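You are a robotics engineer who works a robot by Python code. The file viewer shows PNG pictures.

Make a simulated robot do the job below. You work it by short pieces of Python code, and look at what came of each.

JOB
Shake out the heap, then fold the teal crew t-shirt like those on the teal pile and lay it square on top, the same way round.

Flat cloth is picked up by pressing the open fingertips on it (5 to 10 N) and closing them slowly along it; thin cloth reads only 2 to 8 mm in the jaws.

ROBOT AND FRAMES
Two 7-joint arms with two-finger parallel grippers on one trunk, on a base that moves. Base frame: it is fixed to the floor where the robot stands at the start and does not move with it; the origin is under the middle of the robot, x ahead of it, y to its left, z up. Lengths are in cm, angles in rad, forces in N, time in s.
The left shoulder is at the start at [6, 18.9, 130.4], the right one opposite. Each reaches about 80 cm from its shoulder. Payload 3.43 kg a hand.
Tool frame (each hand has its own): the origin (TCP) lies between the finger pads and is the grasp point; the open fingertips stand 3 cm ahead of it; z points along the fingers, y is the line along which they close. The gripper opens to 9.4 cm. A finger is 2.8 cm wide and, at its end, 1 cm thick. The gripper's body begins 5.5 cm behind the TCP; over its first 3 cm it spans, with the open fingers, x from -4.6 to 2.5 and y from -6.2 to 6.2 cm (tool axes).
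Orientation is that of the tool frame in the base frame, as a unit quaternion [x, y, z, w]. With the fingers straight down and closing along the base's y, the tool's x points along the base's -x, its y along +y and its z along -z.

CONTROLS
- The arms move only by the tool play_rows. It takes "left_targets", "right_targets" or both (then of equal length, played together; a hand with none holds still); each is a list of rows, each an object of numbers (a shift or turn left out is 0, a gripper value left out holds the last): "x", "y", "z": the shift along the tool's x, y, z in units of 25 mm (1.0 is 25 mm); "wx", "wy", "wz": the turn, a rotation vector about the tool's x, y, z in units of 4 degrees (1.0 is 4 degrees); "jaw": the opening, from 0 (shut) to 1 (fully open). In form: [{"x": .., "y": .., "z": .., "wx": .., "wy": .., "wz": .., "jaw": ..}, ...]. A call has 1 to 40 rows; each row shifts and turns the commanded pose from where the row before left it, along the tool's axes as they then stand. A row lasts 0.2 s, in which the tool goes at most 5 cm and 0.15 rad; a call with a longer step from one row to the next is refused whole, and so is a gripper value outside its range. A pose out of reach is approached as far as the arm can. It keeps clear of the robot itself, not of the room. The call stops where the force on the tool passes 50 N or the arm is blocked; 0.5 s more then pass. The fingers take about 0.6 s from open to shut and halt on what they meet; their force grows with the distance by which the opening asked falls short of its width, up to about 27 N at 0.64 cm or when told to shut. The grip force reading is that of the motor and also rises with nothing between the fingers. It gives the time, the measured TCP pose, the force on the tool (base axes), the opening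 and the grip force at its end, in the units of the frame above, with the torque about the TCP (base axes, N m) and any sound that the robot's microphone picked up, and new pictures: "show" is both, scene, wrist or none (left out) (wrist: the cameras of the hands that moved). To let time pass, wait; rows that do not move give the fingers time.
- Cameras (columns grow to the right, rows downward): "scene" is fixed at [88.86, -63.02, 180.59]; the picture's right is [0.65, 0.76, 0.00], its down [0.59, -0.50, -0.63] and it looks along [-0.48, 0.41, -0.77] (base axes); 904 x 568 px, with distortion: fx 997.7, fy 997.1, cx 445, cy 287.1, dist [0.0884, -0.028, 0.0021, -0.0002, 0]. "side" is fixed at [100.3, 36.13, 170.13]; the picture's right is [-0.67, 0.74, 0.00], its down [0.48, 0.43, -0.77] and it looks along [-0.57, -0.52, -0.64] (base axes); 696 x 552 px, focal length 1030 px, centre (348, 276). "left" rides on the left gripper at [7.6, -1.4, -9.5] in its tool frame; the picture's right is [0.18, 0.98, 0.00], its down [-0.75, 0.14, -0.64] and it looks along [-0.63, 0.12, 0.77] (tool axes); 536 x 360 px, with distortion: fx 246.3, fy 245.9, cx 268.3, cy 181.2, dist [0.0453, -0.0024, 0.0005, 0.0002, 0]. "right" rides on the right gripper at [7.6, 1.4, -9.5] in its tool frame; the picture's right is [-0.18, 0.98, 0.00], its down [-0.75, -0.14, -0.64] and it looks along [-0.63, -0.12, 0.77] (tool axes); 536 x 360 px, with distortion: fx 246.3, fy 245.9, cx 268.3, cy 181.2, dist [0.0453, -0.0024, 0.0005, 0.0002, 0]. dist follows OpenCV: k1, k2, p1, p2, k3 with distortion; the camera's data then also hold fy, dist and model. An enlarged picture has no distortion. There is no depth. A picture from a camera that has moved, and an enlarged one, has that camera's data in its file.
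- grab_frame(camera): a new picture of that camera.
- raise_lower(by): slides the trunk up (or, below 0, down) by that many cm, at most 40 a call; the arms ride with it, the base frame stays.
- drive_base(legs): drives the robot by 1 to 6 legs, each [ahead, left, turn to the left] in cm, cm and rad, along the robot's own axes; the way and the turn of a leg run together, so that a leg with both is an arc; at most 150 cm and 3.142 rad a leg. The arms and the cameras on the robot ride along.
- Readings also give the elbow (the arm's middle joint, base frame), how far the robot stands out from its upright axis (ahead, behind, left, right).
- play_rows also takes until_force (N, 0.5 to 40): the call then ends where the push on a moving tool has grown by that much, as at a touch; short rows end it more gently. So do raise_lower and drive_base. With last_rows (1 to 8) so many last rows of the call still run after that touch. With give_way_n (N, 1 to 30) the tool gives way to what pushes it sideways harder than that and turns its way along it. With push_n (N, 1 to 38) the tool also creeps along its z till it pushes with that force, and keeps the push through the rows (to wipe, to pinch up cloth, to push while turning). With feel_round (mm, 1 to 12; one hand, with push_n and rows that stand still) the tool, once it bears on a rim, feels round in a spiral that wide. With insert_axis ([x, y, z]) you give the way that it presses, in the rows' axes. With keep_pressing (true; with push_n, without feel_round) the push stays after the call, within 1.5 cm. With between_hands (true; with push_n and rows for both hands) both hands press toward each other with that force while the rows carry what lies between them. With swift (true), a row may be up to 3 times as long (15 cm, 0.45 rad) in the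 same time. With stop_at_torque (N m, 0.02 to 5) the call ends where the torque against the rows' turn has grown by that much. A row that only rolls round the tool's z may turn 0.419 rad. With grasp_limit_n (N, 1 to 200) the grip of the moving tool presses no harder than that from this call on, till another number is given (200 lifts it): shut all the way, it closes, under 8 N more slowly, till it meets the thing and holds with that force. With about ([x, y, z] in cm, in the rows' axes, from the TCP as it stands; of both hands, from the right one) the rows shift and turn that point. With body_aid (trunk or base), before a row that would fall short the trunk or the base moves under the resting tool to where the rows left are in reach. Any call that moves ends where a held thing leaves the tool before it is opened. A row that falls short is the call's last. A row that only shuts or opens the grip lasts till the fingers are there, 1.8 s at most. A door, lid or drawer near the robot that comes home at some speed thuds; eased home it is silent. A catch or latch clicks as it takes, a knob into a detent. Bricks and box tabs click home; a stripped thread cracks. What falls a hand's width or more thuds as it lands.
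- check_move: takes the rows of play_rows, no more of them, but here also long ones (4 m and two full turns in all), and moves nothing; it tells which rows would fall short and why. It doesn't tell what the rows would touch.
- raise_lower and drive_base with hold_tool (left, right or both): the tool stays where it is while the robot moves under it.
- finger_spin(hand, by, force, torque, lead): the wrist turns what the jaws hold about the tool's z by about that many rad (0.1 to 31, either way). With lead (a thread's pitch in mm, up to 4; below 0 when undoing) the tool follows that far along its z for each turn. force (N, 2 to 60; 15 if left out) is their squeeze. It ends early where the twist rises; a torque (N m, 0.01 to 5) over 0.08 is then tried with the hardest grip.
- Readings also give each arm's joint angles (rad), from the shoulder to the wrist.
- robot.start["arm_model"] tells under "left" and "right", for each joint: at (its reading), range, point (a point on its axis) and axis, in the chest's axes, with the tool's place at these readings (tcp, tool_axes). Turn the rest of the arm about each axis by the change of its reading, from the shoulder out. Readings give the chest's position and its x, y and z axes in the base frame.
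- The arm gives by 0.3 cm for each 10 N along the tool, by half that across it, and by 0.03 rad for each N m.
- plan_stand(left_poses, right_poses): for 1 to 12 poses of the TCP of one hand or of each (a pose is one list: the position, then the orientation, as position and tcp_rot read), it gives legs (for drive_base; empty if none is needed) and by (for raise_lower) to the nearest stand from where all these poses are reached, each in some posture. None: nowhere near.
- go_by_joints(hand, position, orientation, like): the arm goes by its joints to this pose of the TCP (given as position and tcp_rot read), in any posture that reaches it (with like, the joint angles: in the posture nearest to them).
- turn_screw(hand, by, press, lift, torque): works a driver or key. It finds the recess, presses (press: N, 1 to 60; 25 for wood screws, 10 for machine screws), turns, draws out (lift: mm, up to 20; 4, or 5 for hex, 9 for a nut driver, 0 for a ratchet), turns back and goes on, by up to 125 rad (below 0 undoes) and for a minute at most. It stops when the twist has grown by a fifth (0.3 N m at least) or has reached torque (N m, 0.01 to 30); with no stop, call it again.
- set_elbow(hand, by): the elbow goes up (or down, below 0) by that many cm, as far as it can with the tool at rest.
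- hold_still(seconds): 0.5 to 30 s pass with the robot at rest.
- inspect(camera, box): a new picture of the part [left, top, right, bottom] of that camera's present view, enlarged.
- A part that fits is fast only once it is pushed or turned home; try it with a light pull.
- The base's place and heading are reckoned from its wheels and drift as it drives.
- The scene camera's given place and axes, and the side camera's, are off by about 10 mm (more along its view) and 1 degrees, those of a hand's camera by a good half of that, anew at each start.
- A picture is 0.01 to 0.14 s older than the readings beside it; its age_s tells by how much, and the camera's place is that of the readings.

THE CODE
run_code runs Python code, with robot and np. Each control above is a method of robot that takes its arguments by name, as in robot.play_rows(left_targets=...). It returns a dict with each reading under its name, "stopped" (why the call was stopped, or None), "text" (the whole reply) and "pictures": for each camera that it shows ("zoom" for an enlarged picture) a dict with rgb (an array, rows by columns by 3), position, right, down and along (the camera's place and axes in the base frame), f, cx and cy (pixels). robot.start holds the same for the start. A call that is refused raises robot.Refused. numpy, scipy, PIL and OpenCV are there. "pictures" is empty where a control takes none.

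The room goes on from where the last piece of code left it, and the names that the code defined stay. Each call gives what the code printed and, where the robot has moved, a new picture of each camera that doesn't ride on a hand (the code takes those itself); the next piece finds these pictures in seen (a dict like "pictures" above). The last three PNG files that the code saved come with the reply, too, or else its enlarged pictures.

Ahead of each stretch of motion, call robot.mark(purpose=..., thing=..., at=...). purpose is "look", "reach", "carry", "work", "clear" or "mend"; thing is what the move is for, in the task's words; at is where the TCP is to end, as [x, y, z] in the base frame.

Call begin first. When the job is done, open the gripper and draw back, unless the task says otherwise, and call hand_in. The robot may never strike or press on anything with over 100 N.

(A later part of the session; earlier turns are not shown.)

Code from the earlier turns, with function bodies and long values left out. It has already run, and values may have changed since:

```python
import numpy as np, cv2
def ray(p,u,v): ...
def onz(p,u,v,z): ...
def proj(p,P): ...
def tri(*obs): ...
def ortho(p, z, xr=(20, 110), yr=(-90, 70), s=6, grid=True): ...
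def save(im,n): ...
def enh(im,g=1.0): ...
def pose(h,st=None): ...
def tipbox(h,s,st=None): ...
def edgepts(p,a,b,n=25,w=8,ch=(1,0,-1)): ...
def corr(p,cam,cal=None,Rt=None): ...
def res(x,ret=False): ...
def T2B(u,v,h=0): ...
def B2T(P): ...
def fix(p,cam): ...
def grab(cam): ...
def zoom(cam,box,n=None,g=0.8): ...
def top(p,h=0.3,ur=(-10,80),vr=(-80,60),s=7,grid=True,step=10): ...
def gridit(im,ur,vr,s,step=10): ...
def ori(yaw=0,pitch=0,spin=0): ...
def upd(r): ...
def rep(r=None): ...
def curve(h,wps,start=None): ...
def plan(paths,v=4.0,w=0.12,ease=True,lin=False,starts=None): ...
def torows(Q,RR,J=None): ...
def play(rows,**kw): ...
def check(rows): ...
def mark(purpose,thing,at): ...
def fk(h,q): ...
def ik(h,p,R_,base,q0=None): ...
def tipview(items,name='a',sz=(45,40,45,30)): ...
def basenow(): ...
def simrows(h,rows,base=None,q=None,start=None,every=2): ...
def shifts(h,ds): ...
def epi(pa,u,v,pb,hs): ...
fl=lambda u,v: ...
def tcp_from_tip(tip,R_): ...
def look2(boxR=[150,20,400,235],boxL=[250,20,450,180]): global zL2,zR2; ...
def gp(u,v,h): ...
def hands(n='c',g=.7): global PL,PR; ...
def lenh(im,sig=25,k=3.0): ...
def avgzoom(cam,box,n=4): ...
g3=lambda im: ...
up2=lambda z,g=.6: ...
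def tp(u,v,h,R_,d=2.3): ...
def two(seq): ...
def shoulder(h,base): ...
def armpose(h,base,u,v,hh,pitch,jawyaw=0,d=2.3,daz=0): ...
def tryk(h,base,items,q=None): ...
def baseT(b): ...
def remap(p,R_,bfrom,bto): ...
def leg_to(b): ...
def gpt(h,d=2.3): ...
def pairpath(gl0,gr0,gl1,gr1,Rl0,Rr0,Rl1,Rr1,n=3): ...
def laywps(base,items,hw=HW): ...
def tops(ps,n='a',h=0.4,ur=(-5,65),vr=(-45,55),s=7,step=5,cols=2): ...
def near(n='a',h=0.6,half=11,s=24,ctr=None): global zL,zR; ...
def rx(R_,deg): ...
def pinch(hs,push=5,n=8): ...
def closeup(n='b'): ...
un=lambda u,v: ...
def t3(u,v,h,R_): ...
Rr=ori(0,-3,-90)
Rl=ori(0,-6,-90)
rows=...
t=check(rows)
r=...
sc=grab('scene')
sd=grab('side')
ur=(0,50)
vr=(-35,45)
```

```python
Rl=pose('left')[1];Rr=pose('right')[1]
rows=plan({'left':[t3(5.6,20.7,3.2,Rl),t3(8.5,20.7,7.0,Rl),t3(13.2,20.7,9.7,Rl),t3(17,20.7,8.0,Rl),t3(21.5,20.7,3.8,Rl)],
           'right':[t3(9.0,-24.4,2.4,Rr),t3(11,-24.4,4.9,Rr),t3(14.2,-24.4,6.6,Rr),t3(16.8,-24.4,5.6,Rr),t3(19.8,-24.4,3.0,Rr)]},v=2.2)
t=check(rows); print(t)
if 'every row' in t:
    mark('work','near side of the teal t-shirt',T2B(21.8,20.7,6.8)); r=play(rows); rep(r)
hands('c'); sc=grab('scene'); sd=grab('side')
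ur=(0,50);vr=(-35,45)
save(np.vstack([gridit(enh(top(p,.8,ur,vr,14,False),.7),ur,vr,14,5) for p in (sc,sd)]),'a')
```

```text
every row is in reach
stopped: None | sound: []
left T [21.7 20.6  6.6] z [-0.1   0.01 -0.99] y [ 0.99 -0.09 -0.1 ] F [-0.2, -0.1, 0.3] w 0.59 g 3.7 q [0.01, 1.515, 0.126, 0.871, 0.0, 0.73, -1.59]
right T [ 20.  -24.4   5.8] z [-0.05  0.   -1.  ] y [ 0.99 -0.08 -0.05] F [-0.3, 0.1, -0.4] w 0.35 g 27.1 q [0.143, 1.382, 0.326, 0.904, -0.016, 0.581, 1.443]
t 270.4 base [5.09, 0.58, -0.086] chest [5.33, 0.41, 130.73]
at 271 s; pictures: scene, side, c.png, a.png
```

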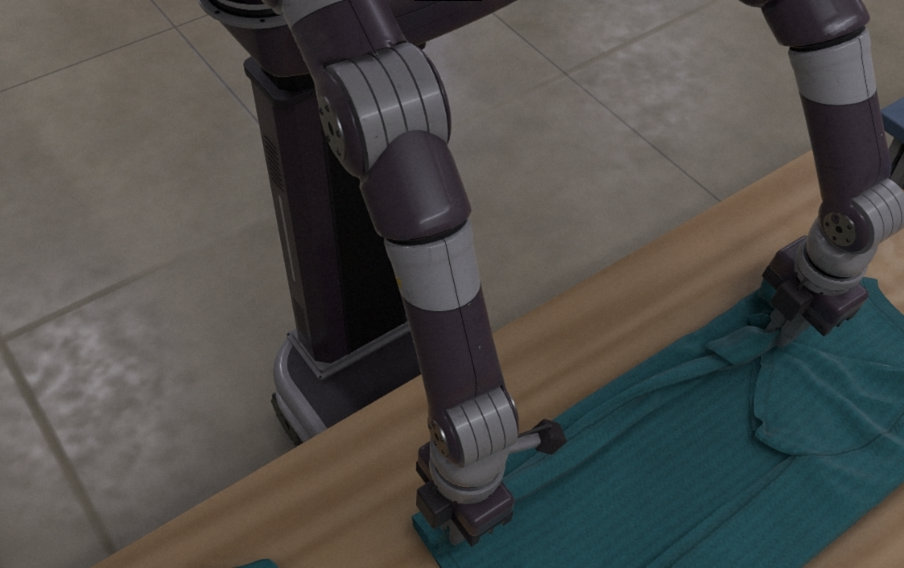

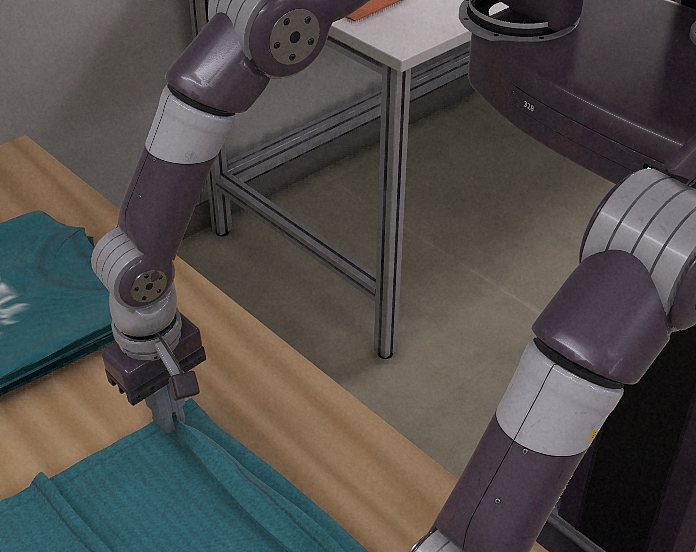

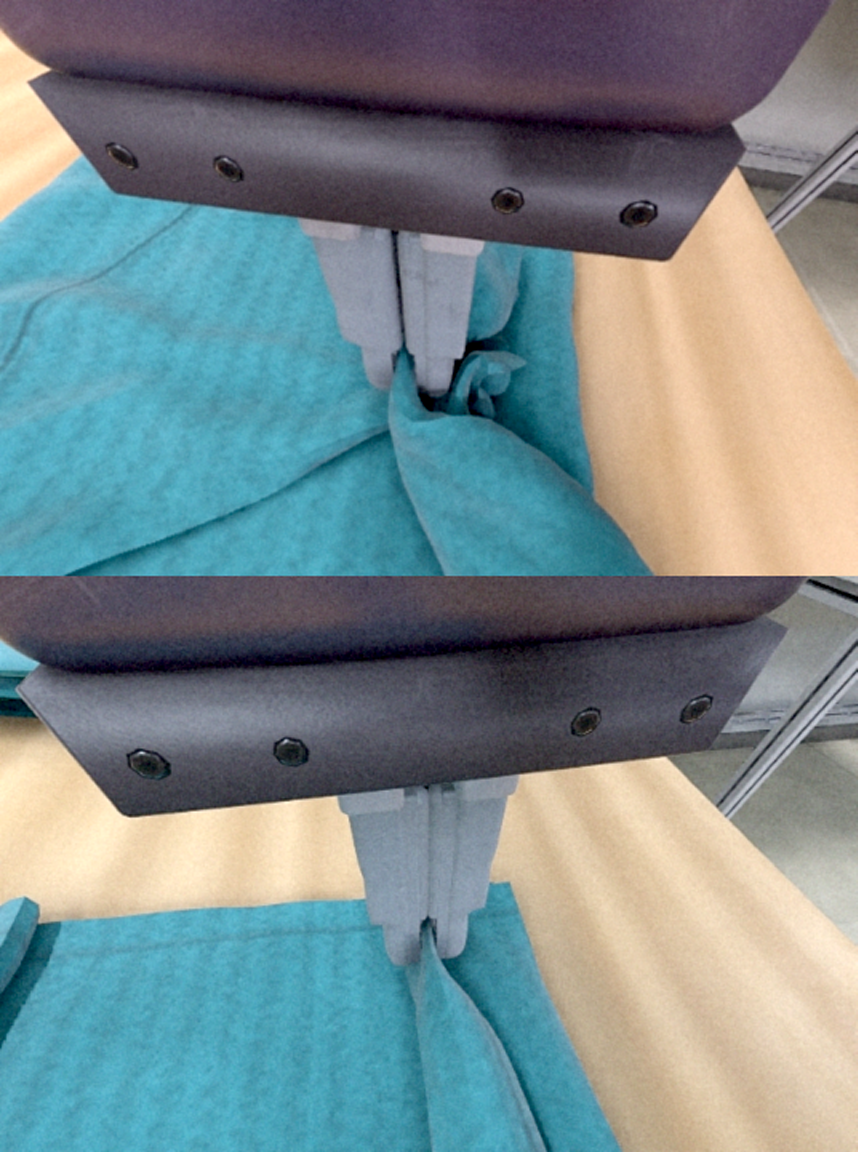

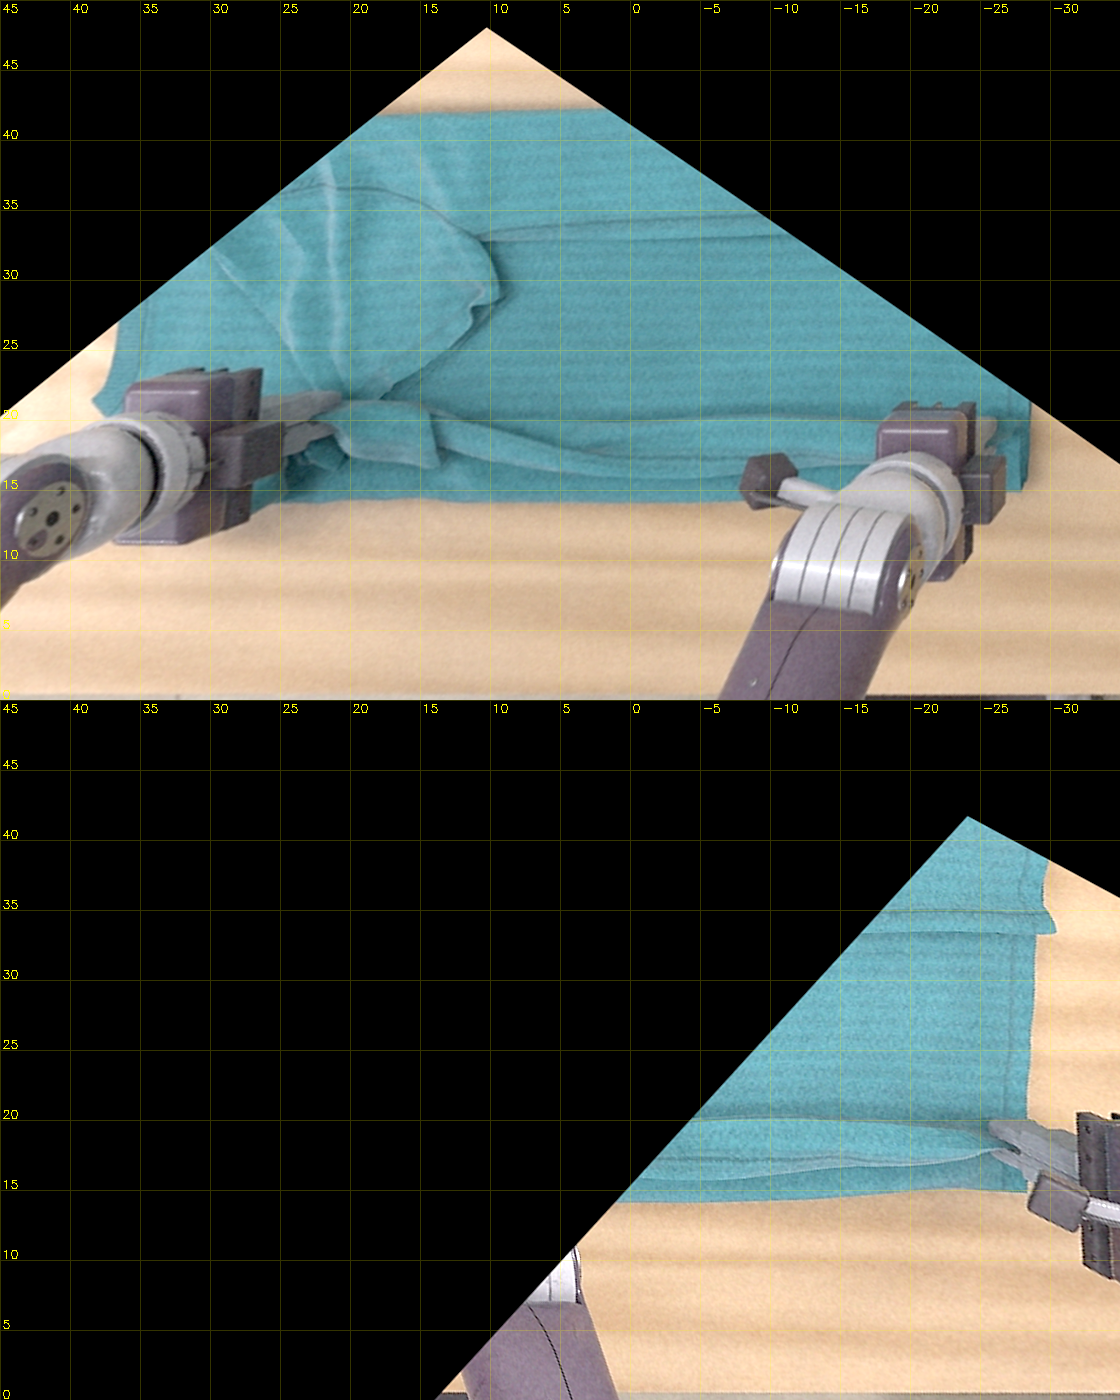

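```python
z1=zoom('left',[90,0,400,210]); z2=zoom('scene',[660,270,860,410]); z3=zoom('side',[130,380,370,552])
save(cv2.resize(enh(z1['rgb'][::-1,::-1],.7),None,fx=2,fy=2,interpolation=cv2.INTER_CUBIC),'a'); save(cv2.resize(enh(z2['rgb'],.6),None,fx=1.3,fy=1.3,interpolation=cv2.INTER_CUBIC),'b'); save(cv2.resize(enh(z3['rgb'],.6),None,fx=1.4,fy=1.4,interpolation=cv2.INTER_CUBIC),'c')
```

```text
at 271 s; pictures: a.png, b.png, c.png
```

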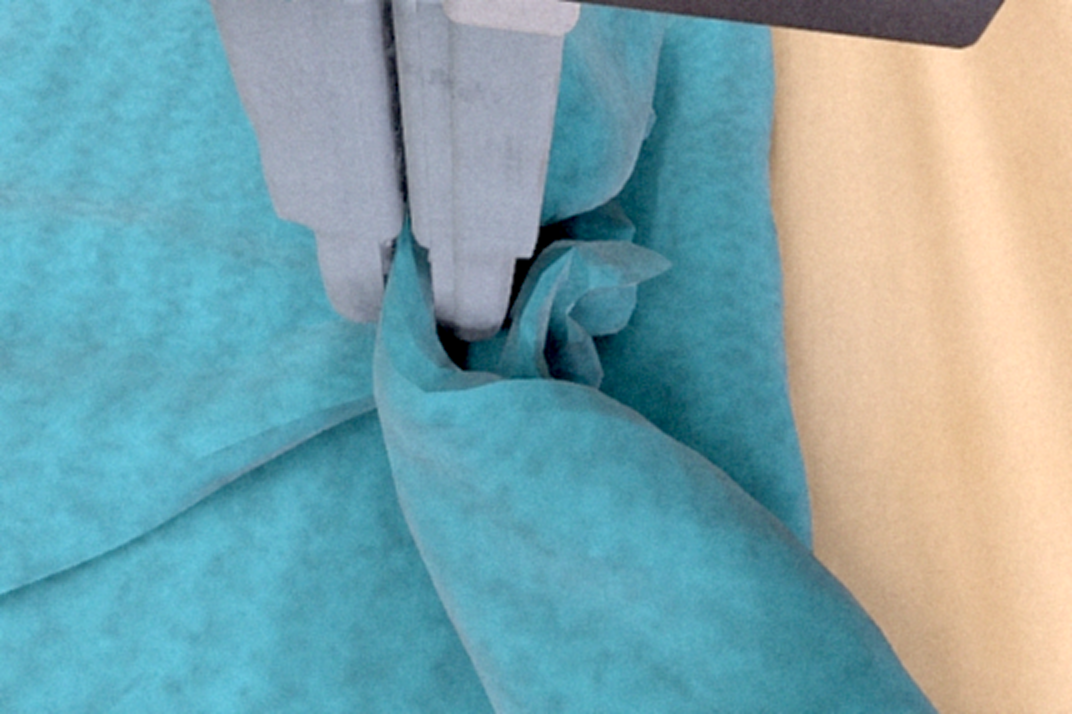

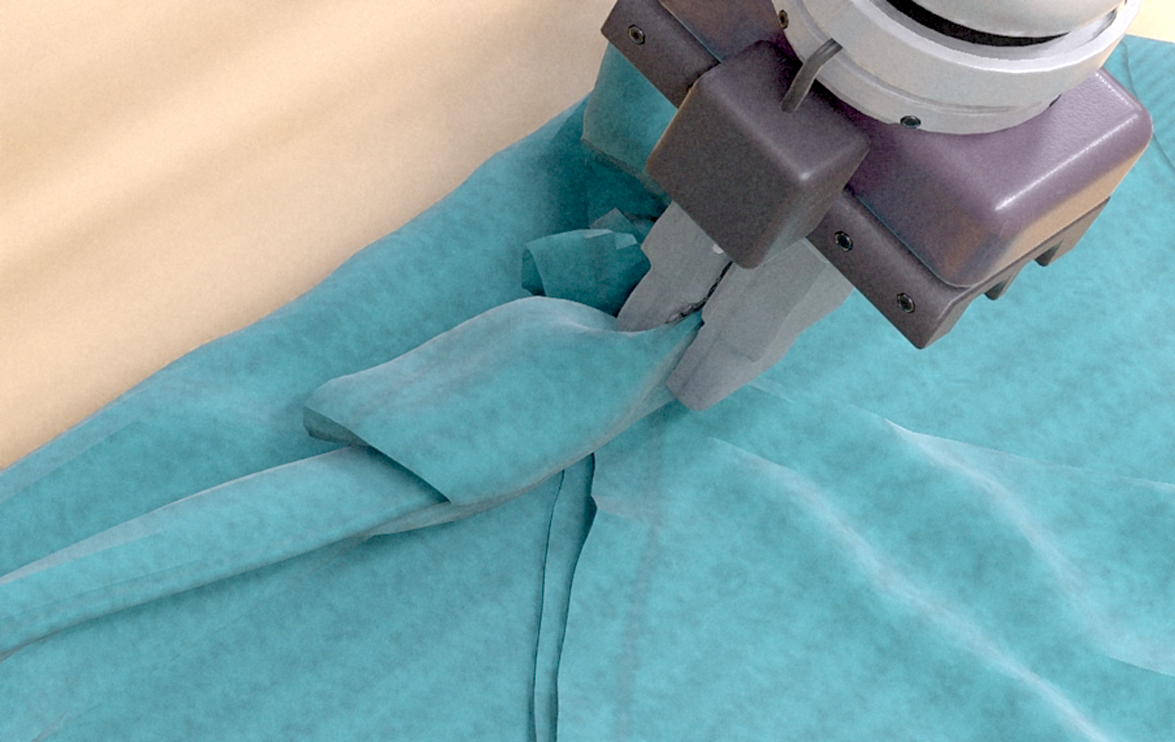

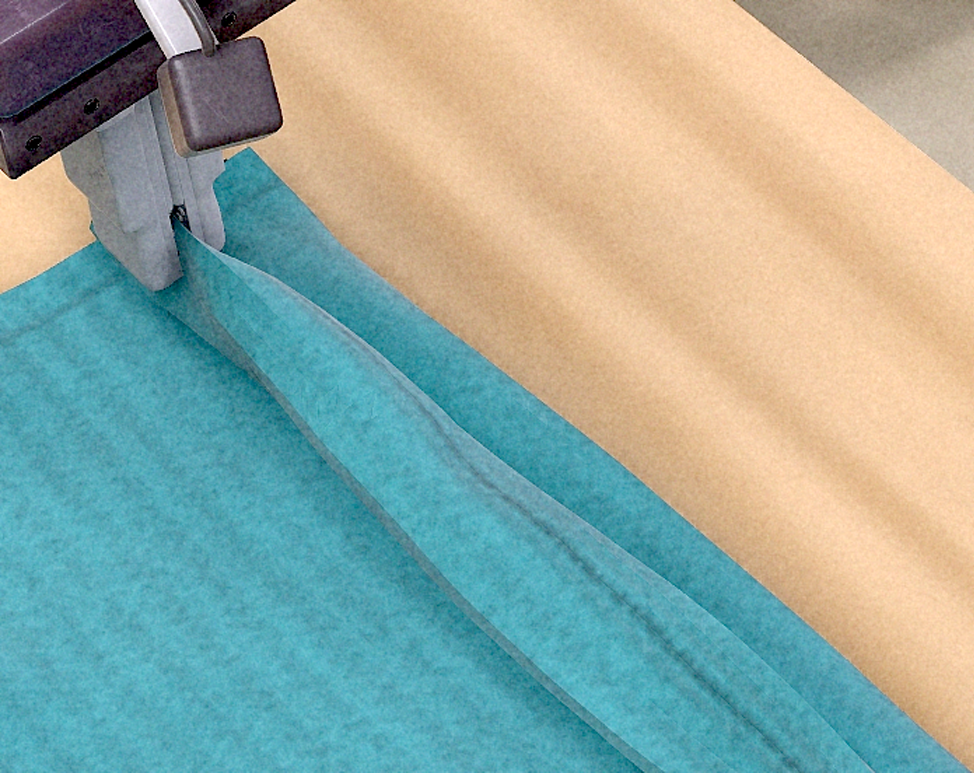

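```python
Rl=pose('left')[1]
rows=plan({'left':[t3(22.3,20.7,2.5,Rl)]},v=1.2)
r=play(rows)
mark('clear','near sleeve of the teal t-shirt',T2B(21,21.5,10))
r=play({'left':[{'jaw':0.2},{'jaw':0.33},{}]})
R0=ori(0,0,-90)
rows=plan({'left':[t3(23.0,20.7,4.3,Rl),t3(22.3,21.2,7,R0)]},v=2.2)
t=check(rows); print(t)
if 'every row' in t: r=play(rows); rep(r)
z1=zoom('left',[90,0,400,210]); z2=zoom('scene',[680,240,880,400])
save(cv2.resize(enh(z1['rgb'][::-1,::-1],.7),None,fx=2,fy=2,interpolation=cv2.INTER_CUBIC),'a'); save(cv2.resize(enh(z2['rgb'],.6),None,fx=1.3,fy=1.3,interpolation=cv2.INTER_CUBIC),'b')
ur=(9,29);vr=(8,36)
save(np.hstack([gridit(enh(top(z,2.0,ur,vr,26,False),.7),ur,vr,26,2) for z in (z1,z2)]),'c')
```

```text
every row is in reach
stopped: None | sound: []
left T [22.3 21.1 10.1] z [ 0.01  0.   -1.  ] y [ 1.   -0.09  0.01] F [-0.2, -0.1, -0.3] w 3.08 g 0.0 q [0.019, 1.307, 0.22, 1.065, -0.002, 0.539, -1.597]
right T [ 19.9 -24.4   5.8] z [-0.05  0.   -1.  ] y [ 0.99 -0.08 -0.05] F [-0.2, 0.2, -0.2] w 0.35 g 27.4 q [0.143, 1.382, 0.325, 0.904, -0.016, 0.581, 1.442]
t 274.1 base [5.09, 0.58, -0.086] chest [5.32, 0.41, 130.73]
at 274 s; pictures: scene, side, a.png, b.png, c.png
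```

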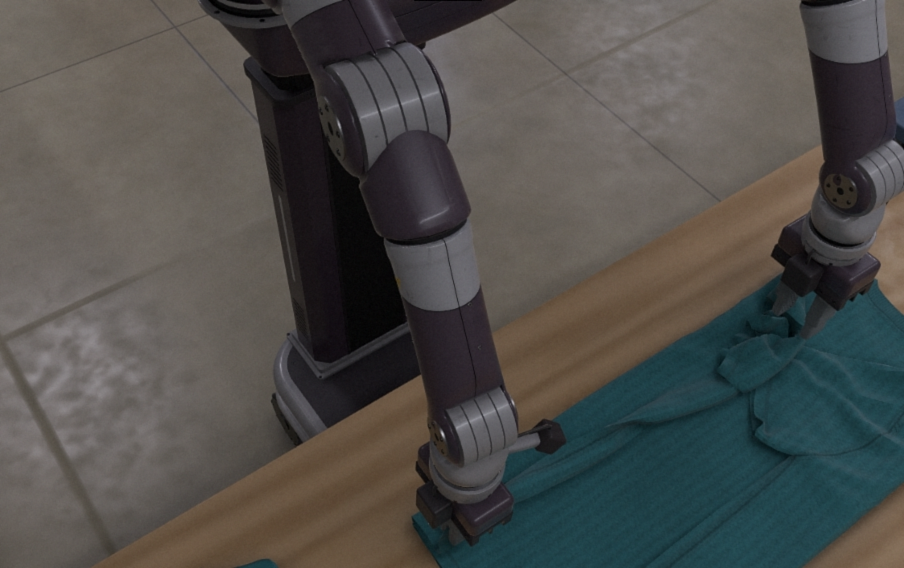

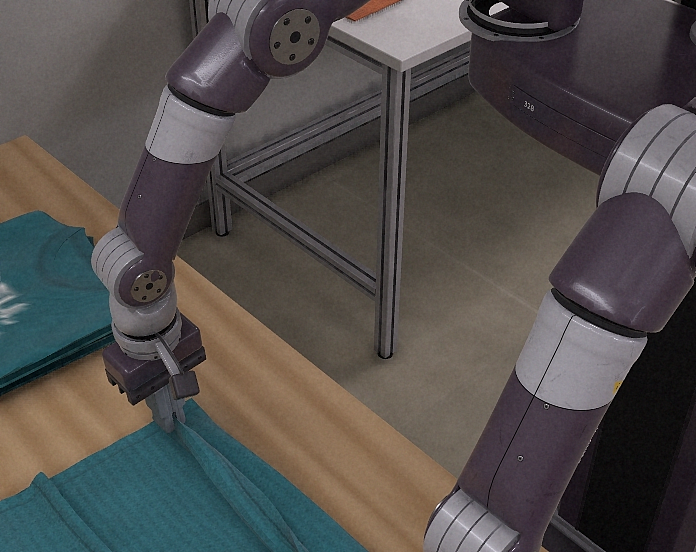

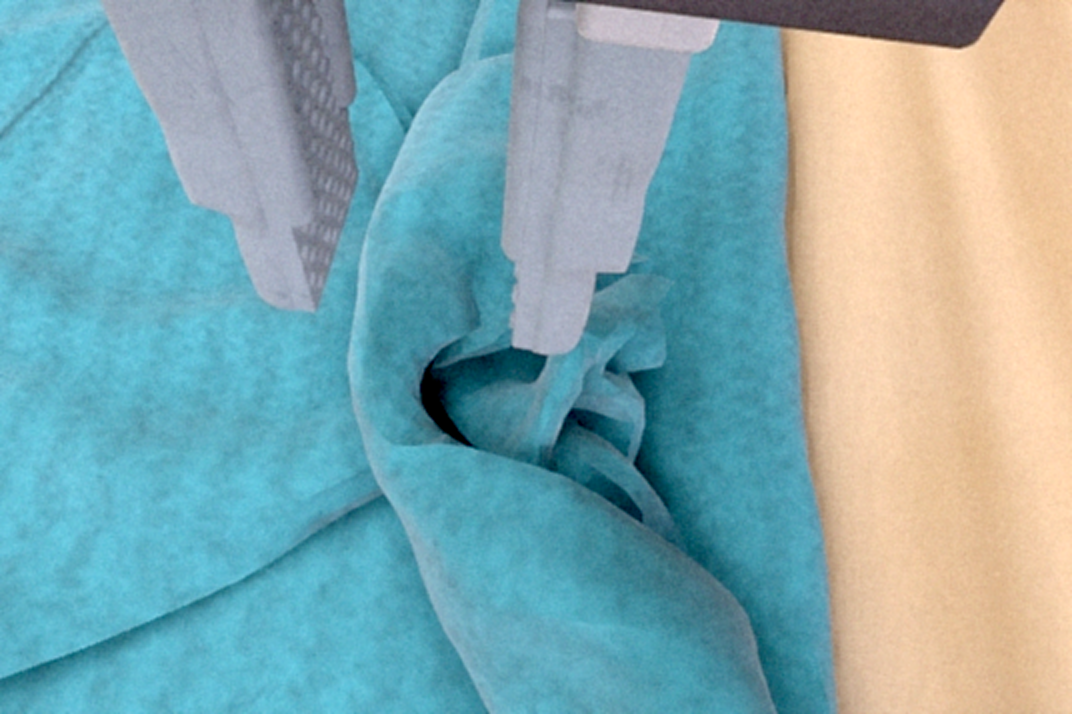

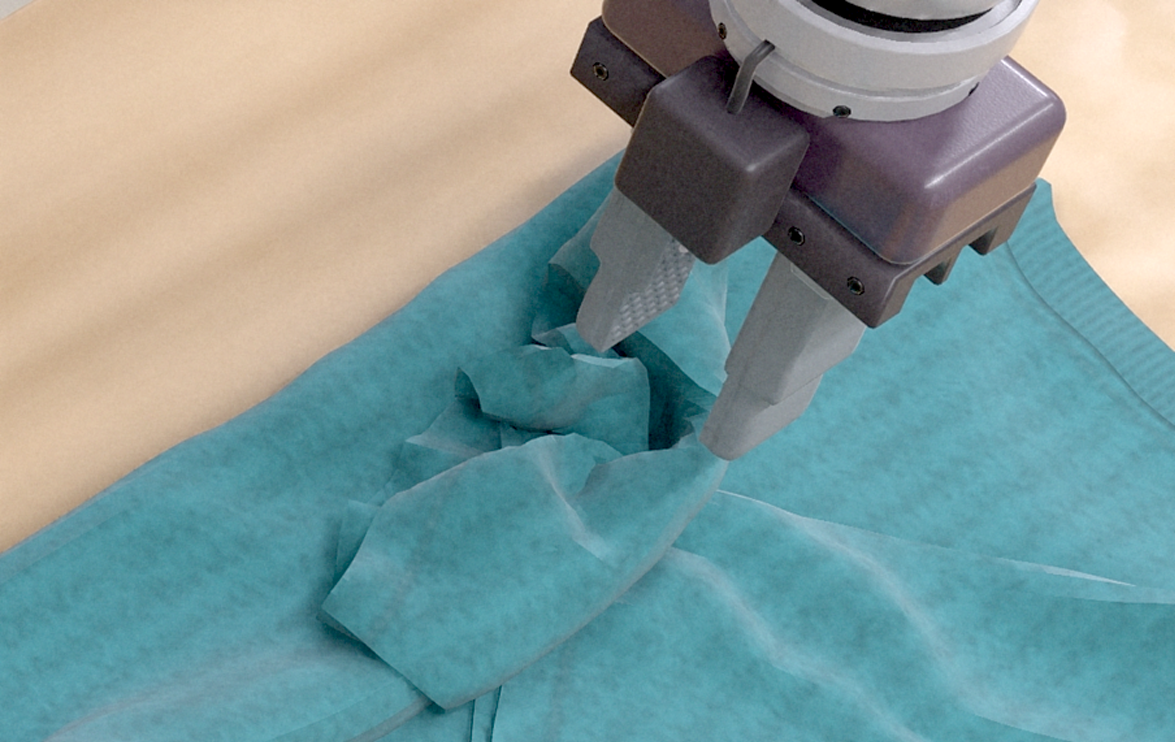

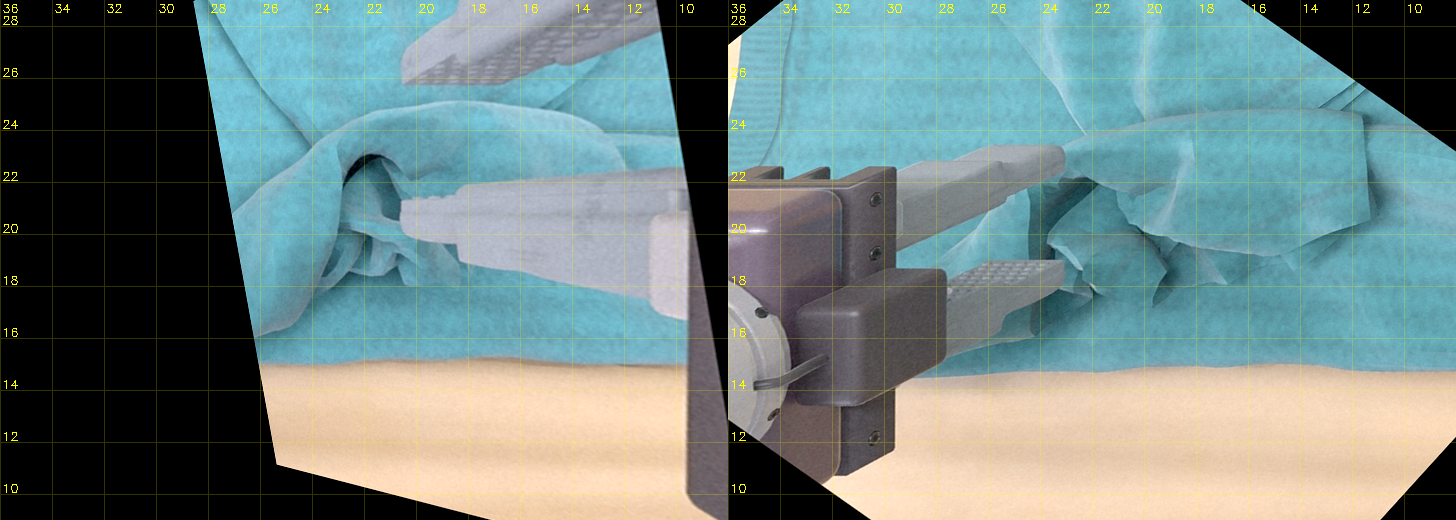

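```python
mark('reach','near cuff of the teal t-shirt',T2B(19.6,21.3,4.5))
rows=plan({'left':[t3(19.8,21.3,4.8,R0)+(0.45,),t3(19.6,21.3,1.55,R0)+(0.45,)]},v=2.0)
t=check(rows); print(t)
if 'every row' in t:
    r=play(rows); rep(r)
    r=play({'left':[{'jaw':j} for j in (0.33,0.22,0.11,0.0)]+[{}]}); rep(r)
z1=zoom('left',[90,0,400,210]); z2=zoom('scene',[680,240,880,400])
save(cv2.resize(enh(z1['rgb'][::-1,::-1],.7),None,fx=2,fy=2,interpolation=cv2.INTER_CUBIC),'a'); save(cv2.resize(enh(z2['rgb'],.6),None,fx=1.3,fy=1.3,interpolation=cv2.INTER_CUBIC),'b')
```

```text
every row is in reach
stopped: None | sound: []
left T [19.5 21.3  4.5] z [-0.01 -0.01 -1.  ] y [ 1.   -0.09 -0.01] F [0.1, -0.2, 0.7] w 4.21 g 0.2 q [0.028, 1.417, 0.257, 1.023, 0.012, 0.449, -1.62]
right T [ 19.9 -24.4   5.8] z [-0.05  0.   -1.  ] y [ 0.99 -0.08 -0.05] F [-0.3, 0.4, -0.1] w 0.35 g 27.0 q [0.143, 1.382, 0.326, 0.904, -0.016, 0.581, 1.442]
t 275.5 base [5.09, 0.58, -0.086] chest [5.32, 0.4, 130.73]
stopped: None | sound: []
left T [19.6 21.3  4.5] z [-0.01  0.   -1.  ] y [ 1.   -0.09 -0.01] F [0.1, -0.2, 0.8] w 0.62 g 21.0 q [0.026, 1.414, 0.257, 1.025, -0.002, 0.449, -1.602]
right T [ 19.9 -24.4   5.8] z [-0.05  0.   -1.  ] y [ 0.99 -0.08 -0.05] F [-0.4, 0.3, -0.3] w 0.35 g 27.0 q [0.143, 1.382, 0.326, 0.904, -0.016, 0.581, 1.442]
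t 277.7 base [5.09, 0.58, -0.086] chest [5.33, 0.41, 130.73]
at 278 s; pictures: scene, side, a.png, b.png
```

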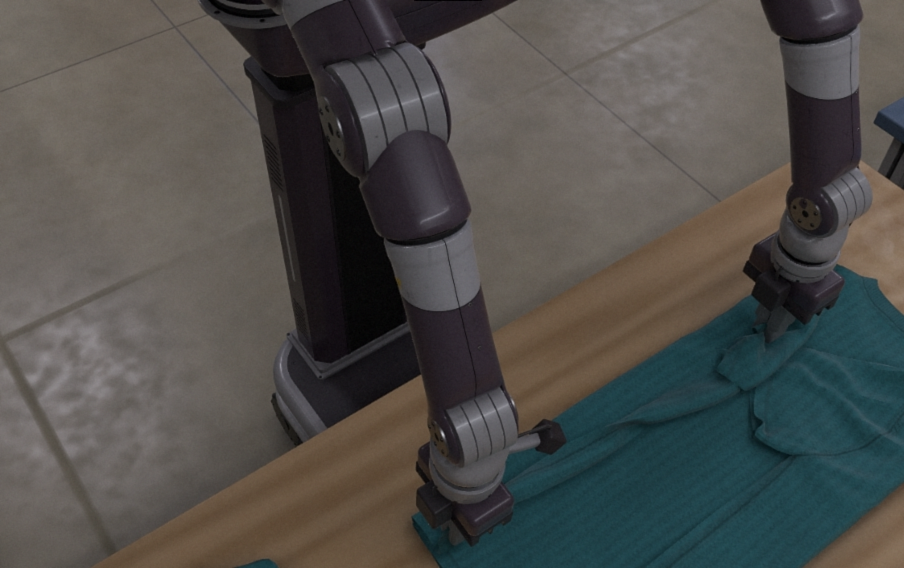

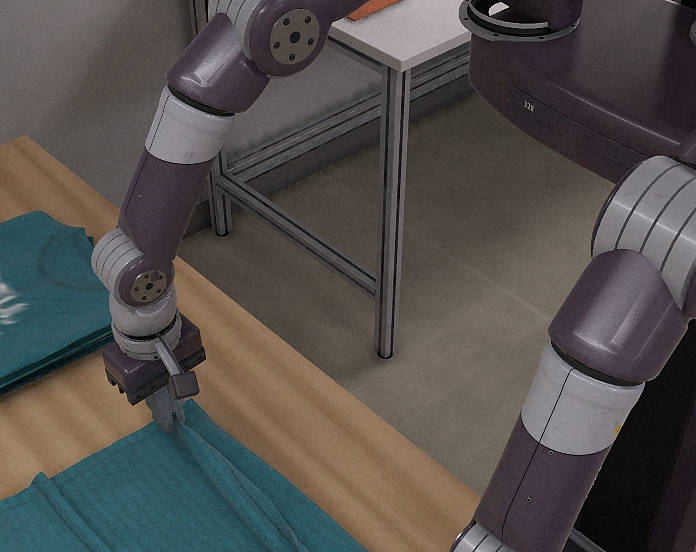

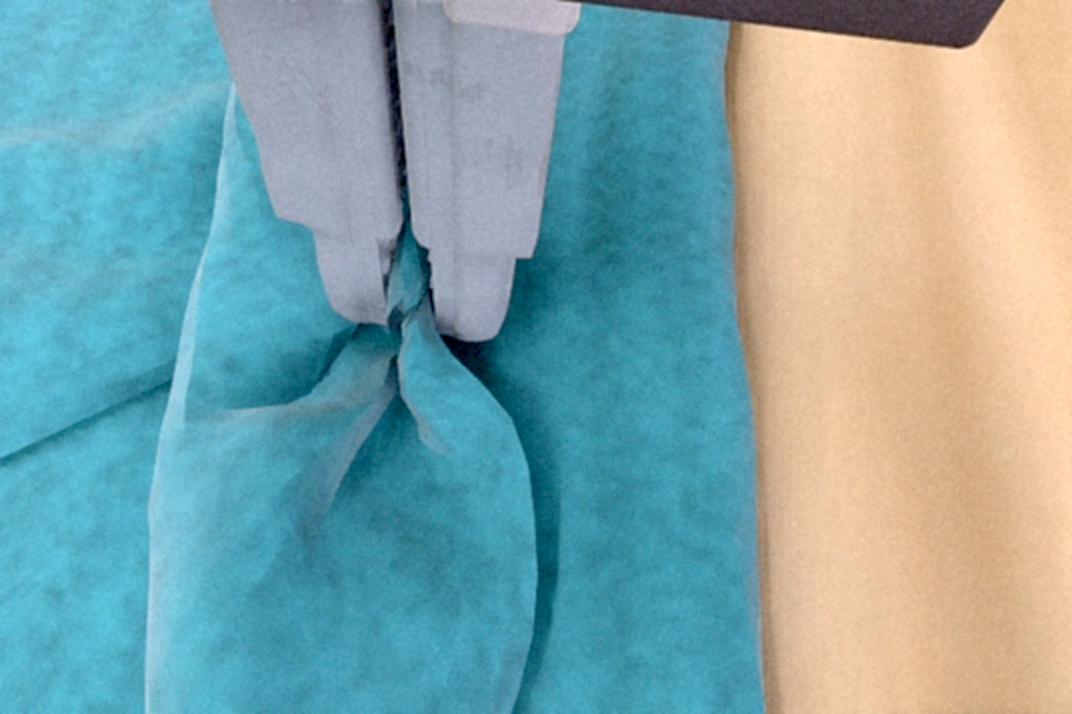

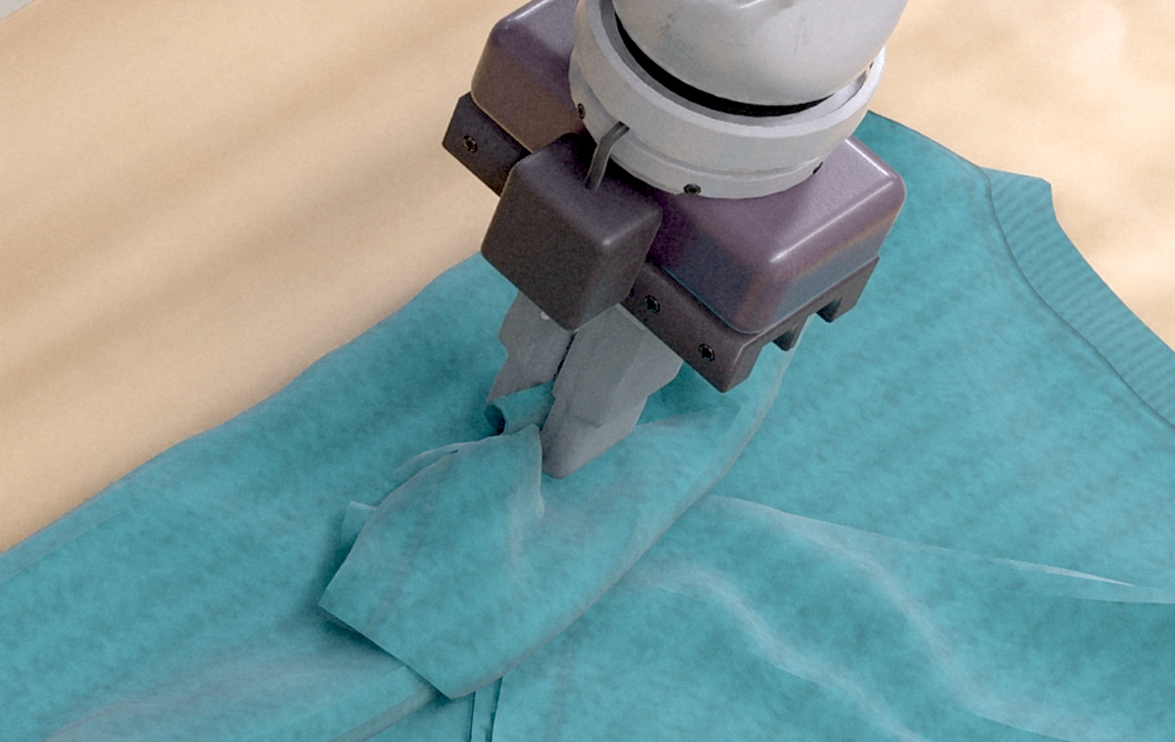

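```python
mark('work','near sleeve of the teal t-shirt',T2B(28,21.0,6.2))
rows=plan({'left':[t3(20.8,21.2,3.6,R0),t3(24.2,21.1,5.0,R0),t3(28.0,21.0,3.3,R0)]},v=2.0)
t=check(rows); print(t)
if 'every row' in t: r=play(rows); rep(r)
z1=zoom('left',[60,0,400,230]); sc=grab('scene')
save(cv2.resize(enh(z1['rgb'][::-1,::-1],.7),None,fx=2,fy=2,interpolation=cv2.INTER_CUBIC),'a')
z2=zoom('scene',[640,260,904,460]); save(cv2.resize(enh(z2['rgb'],.6),None,fx=1.3,fy=1.3,interpolation=cv2.INTER_CUBIC),'b')
ur=(5,47);vr=(-35,45)
save(gridit(enh(top(sc,.8,ur,vr,16,False),.7),ur,vr,16,5),'c')
```

```text
every row is in reach
stopped: None | sound: []
left T [28.  21.   6.3] z [-0. -0. -1.] y [ 1.   -0.09 -0.  ] F [-0.1, 0.0, 0.1] w 0.62 g 20.6 q [0.017, 1.876, -0.119, 0.417, 0.007, 0.965, -1.602]
right T [ 19.9 -24.4   5.8] z [-0.05  0.   -1.  ] y [ 0.99 -0.08 -0.05] F [-0.2, 0.3, -0.2] w 0.35 g 26.9 q [0.143, 1.381, 0.326, 0.906, -0.016, 0.579, 1.442]
t 279.5 base [5.09, 0.58, -0.086] chest [5.34, 0.42, 130.73]
at 280 s; pictures: scene, side, a.png, b.png, c.png
```

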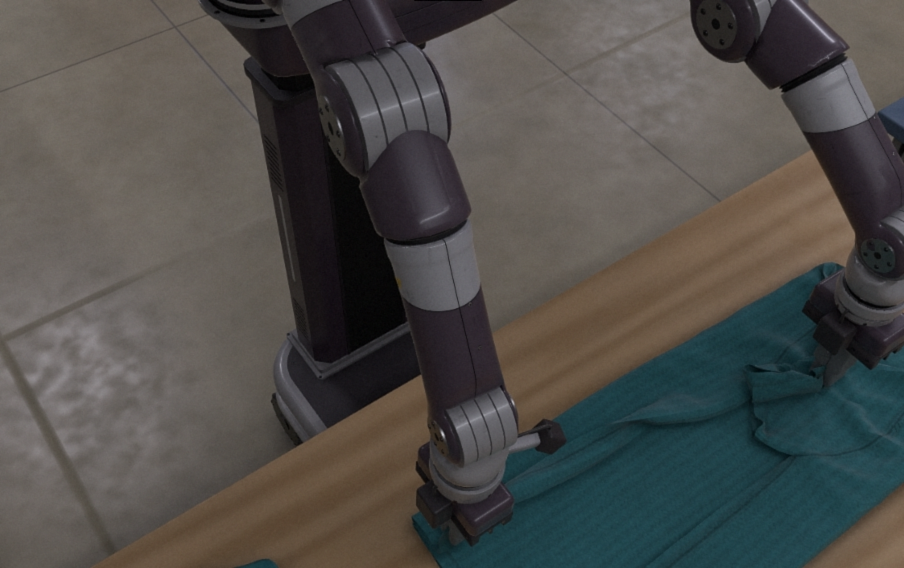

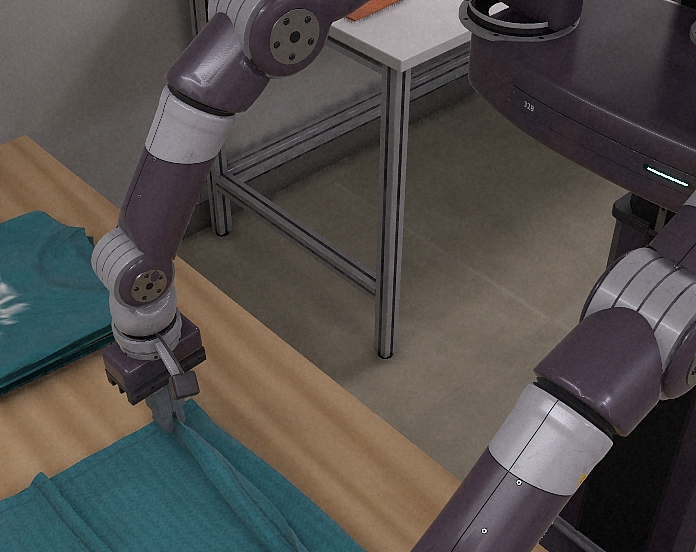

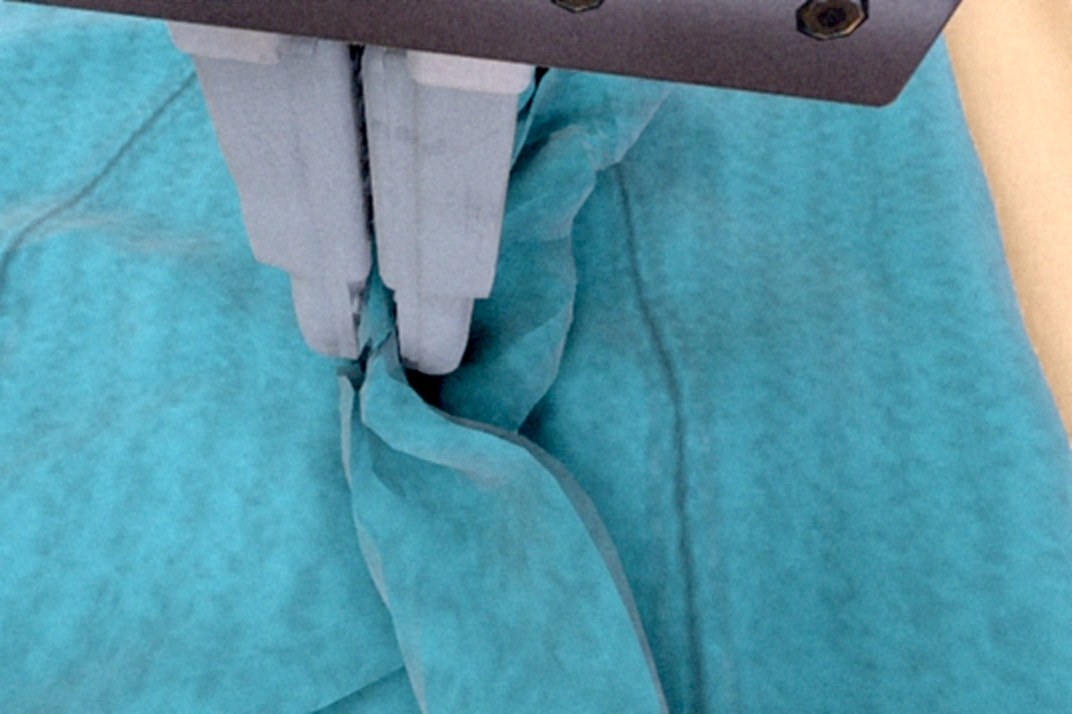

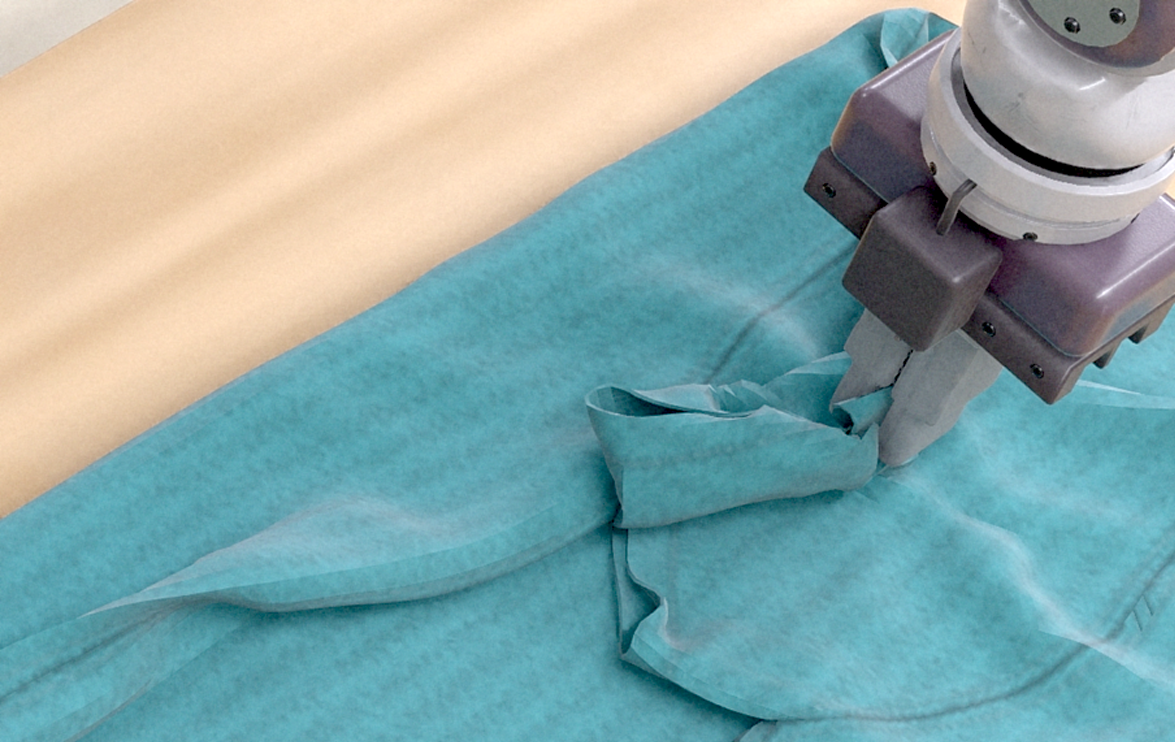

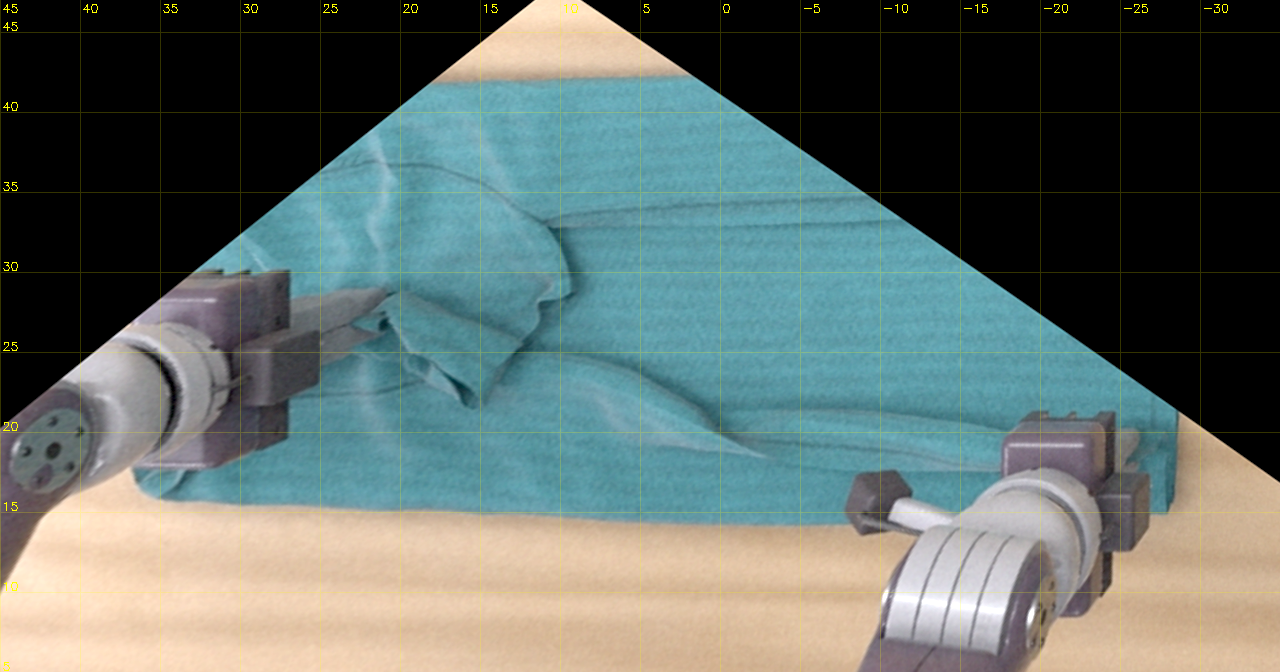

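```python
mark('work','near side of the teal t-shirt',T2B(28,21.0,6.2))
r=upd(robot.drive_base(legs=[[11,0,0]],hold_tool='both')); rep(r); print(basenow())
pl,Rl=pose('left');pr,Rr=pose('right')
mark('clear','near side of the teal t-shirt',T2B(31,21,10))
rows=plan({'left':[t3(28.0,21.0,2.7,R0)],'right':[t3(20.4,-24.4,1.9,Rr)]},v=1.2)
r=play(rows)
r=play({h:[{'jaw':0.18},{'jaw':0.33},{}] for h in('left','right')})
rows=plan({'left':[t3(30.5,20.8,2.6,R0),t3(33,20.6,3.2,R0),t3(33.5,20.6,7.5,R0)],'right':[t3(23,-24.0,1.8,Rr),t3(25.5,-23.4,2.2,Rr),t3(26.5,-22.5,7,R0)]},v=2.2)
t=check(rows); print(t)
if 'every row' in t: r=play(rows); rep(r)
z1=zoom('left',[60,0,460,260]); sc=grab('scene')
save(cv2.resize(enh(z1['rgb'][::-1,::-1],.7),None,fx=2,fy=2,interpolation=cv2.INTER_CUBIC),'a')
z2=zoom('scene',[640,260,904,460]); save(cv2.resize(enh(z2['rgb'],.6),None,fx=1.3,fy=1.3,interpolation=cv2.INTER_CUBIC),'b')
ur=(5,47);vr=(-35,45)
save(gridit(enh(top(sc,.8,ur,vr,16,False),.7),ur,vr,16,5),'c')
```

```text
stopped: None | sound: []
left T [28.3 21.   6.3] z [ 0. -0. -1.] y [ 1.   -0.09  0.  ] F [0.1, 0.0, 0.1] w 0.59 g 20.1 q [0.019, 1.347, 0.169, 1.307, 0.01, 0.314, -1.607]
right T [ 20.3 -24.4   5.8] z [-0.06  0.   -1.  ] y [ 0.99 -0.09 -0.06] F [0.0, 0.0, -0.4] w 0.35 g 26.8 q [0.185, 1.079, 0.614, 1.3, -0.072, 0.199, 1.459]
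t 282.8 base [16.76, -0.32, -0.084] chest [16.61, -0.5, 130.65]
(np.float64(-20.763289030098022), np.float64(1.0114935496251494), np.float64(0.4010704565915758), 130.65)
every row is in reach
stopped: None | sound: []
left T [33.5 20.6 10.5] z [ 0.  0. -1.] y [ 1.   -0.09  0.  ] F [-0.1, -0.2, 0.1] w 3.08 g 0.0 q [0.005, 1.353, 0.082, 1.178, -0.007, 0.525, -1.578]
right T [ 26.5 -22.5  10. ] z [-0.01  0.   -1.  ] y [ 1.   -0.09 -0.01] F [0.0, 0.1, -0.3] w 3.08 g 0.0 q [0.12, 1.04, 0.529, 1.246, 0.003, 0.33, 1.45]
t 287.1 base [16.75, -0.32, -0.084] chest [16.62, -0.49, 130.65]
at 287 s; pictures: scene, side, a.png, b.png, c.png
```

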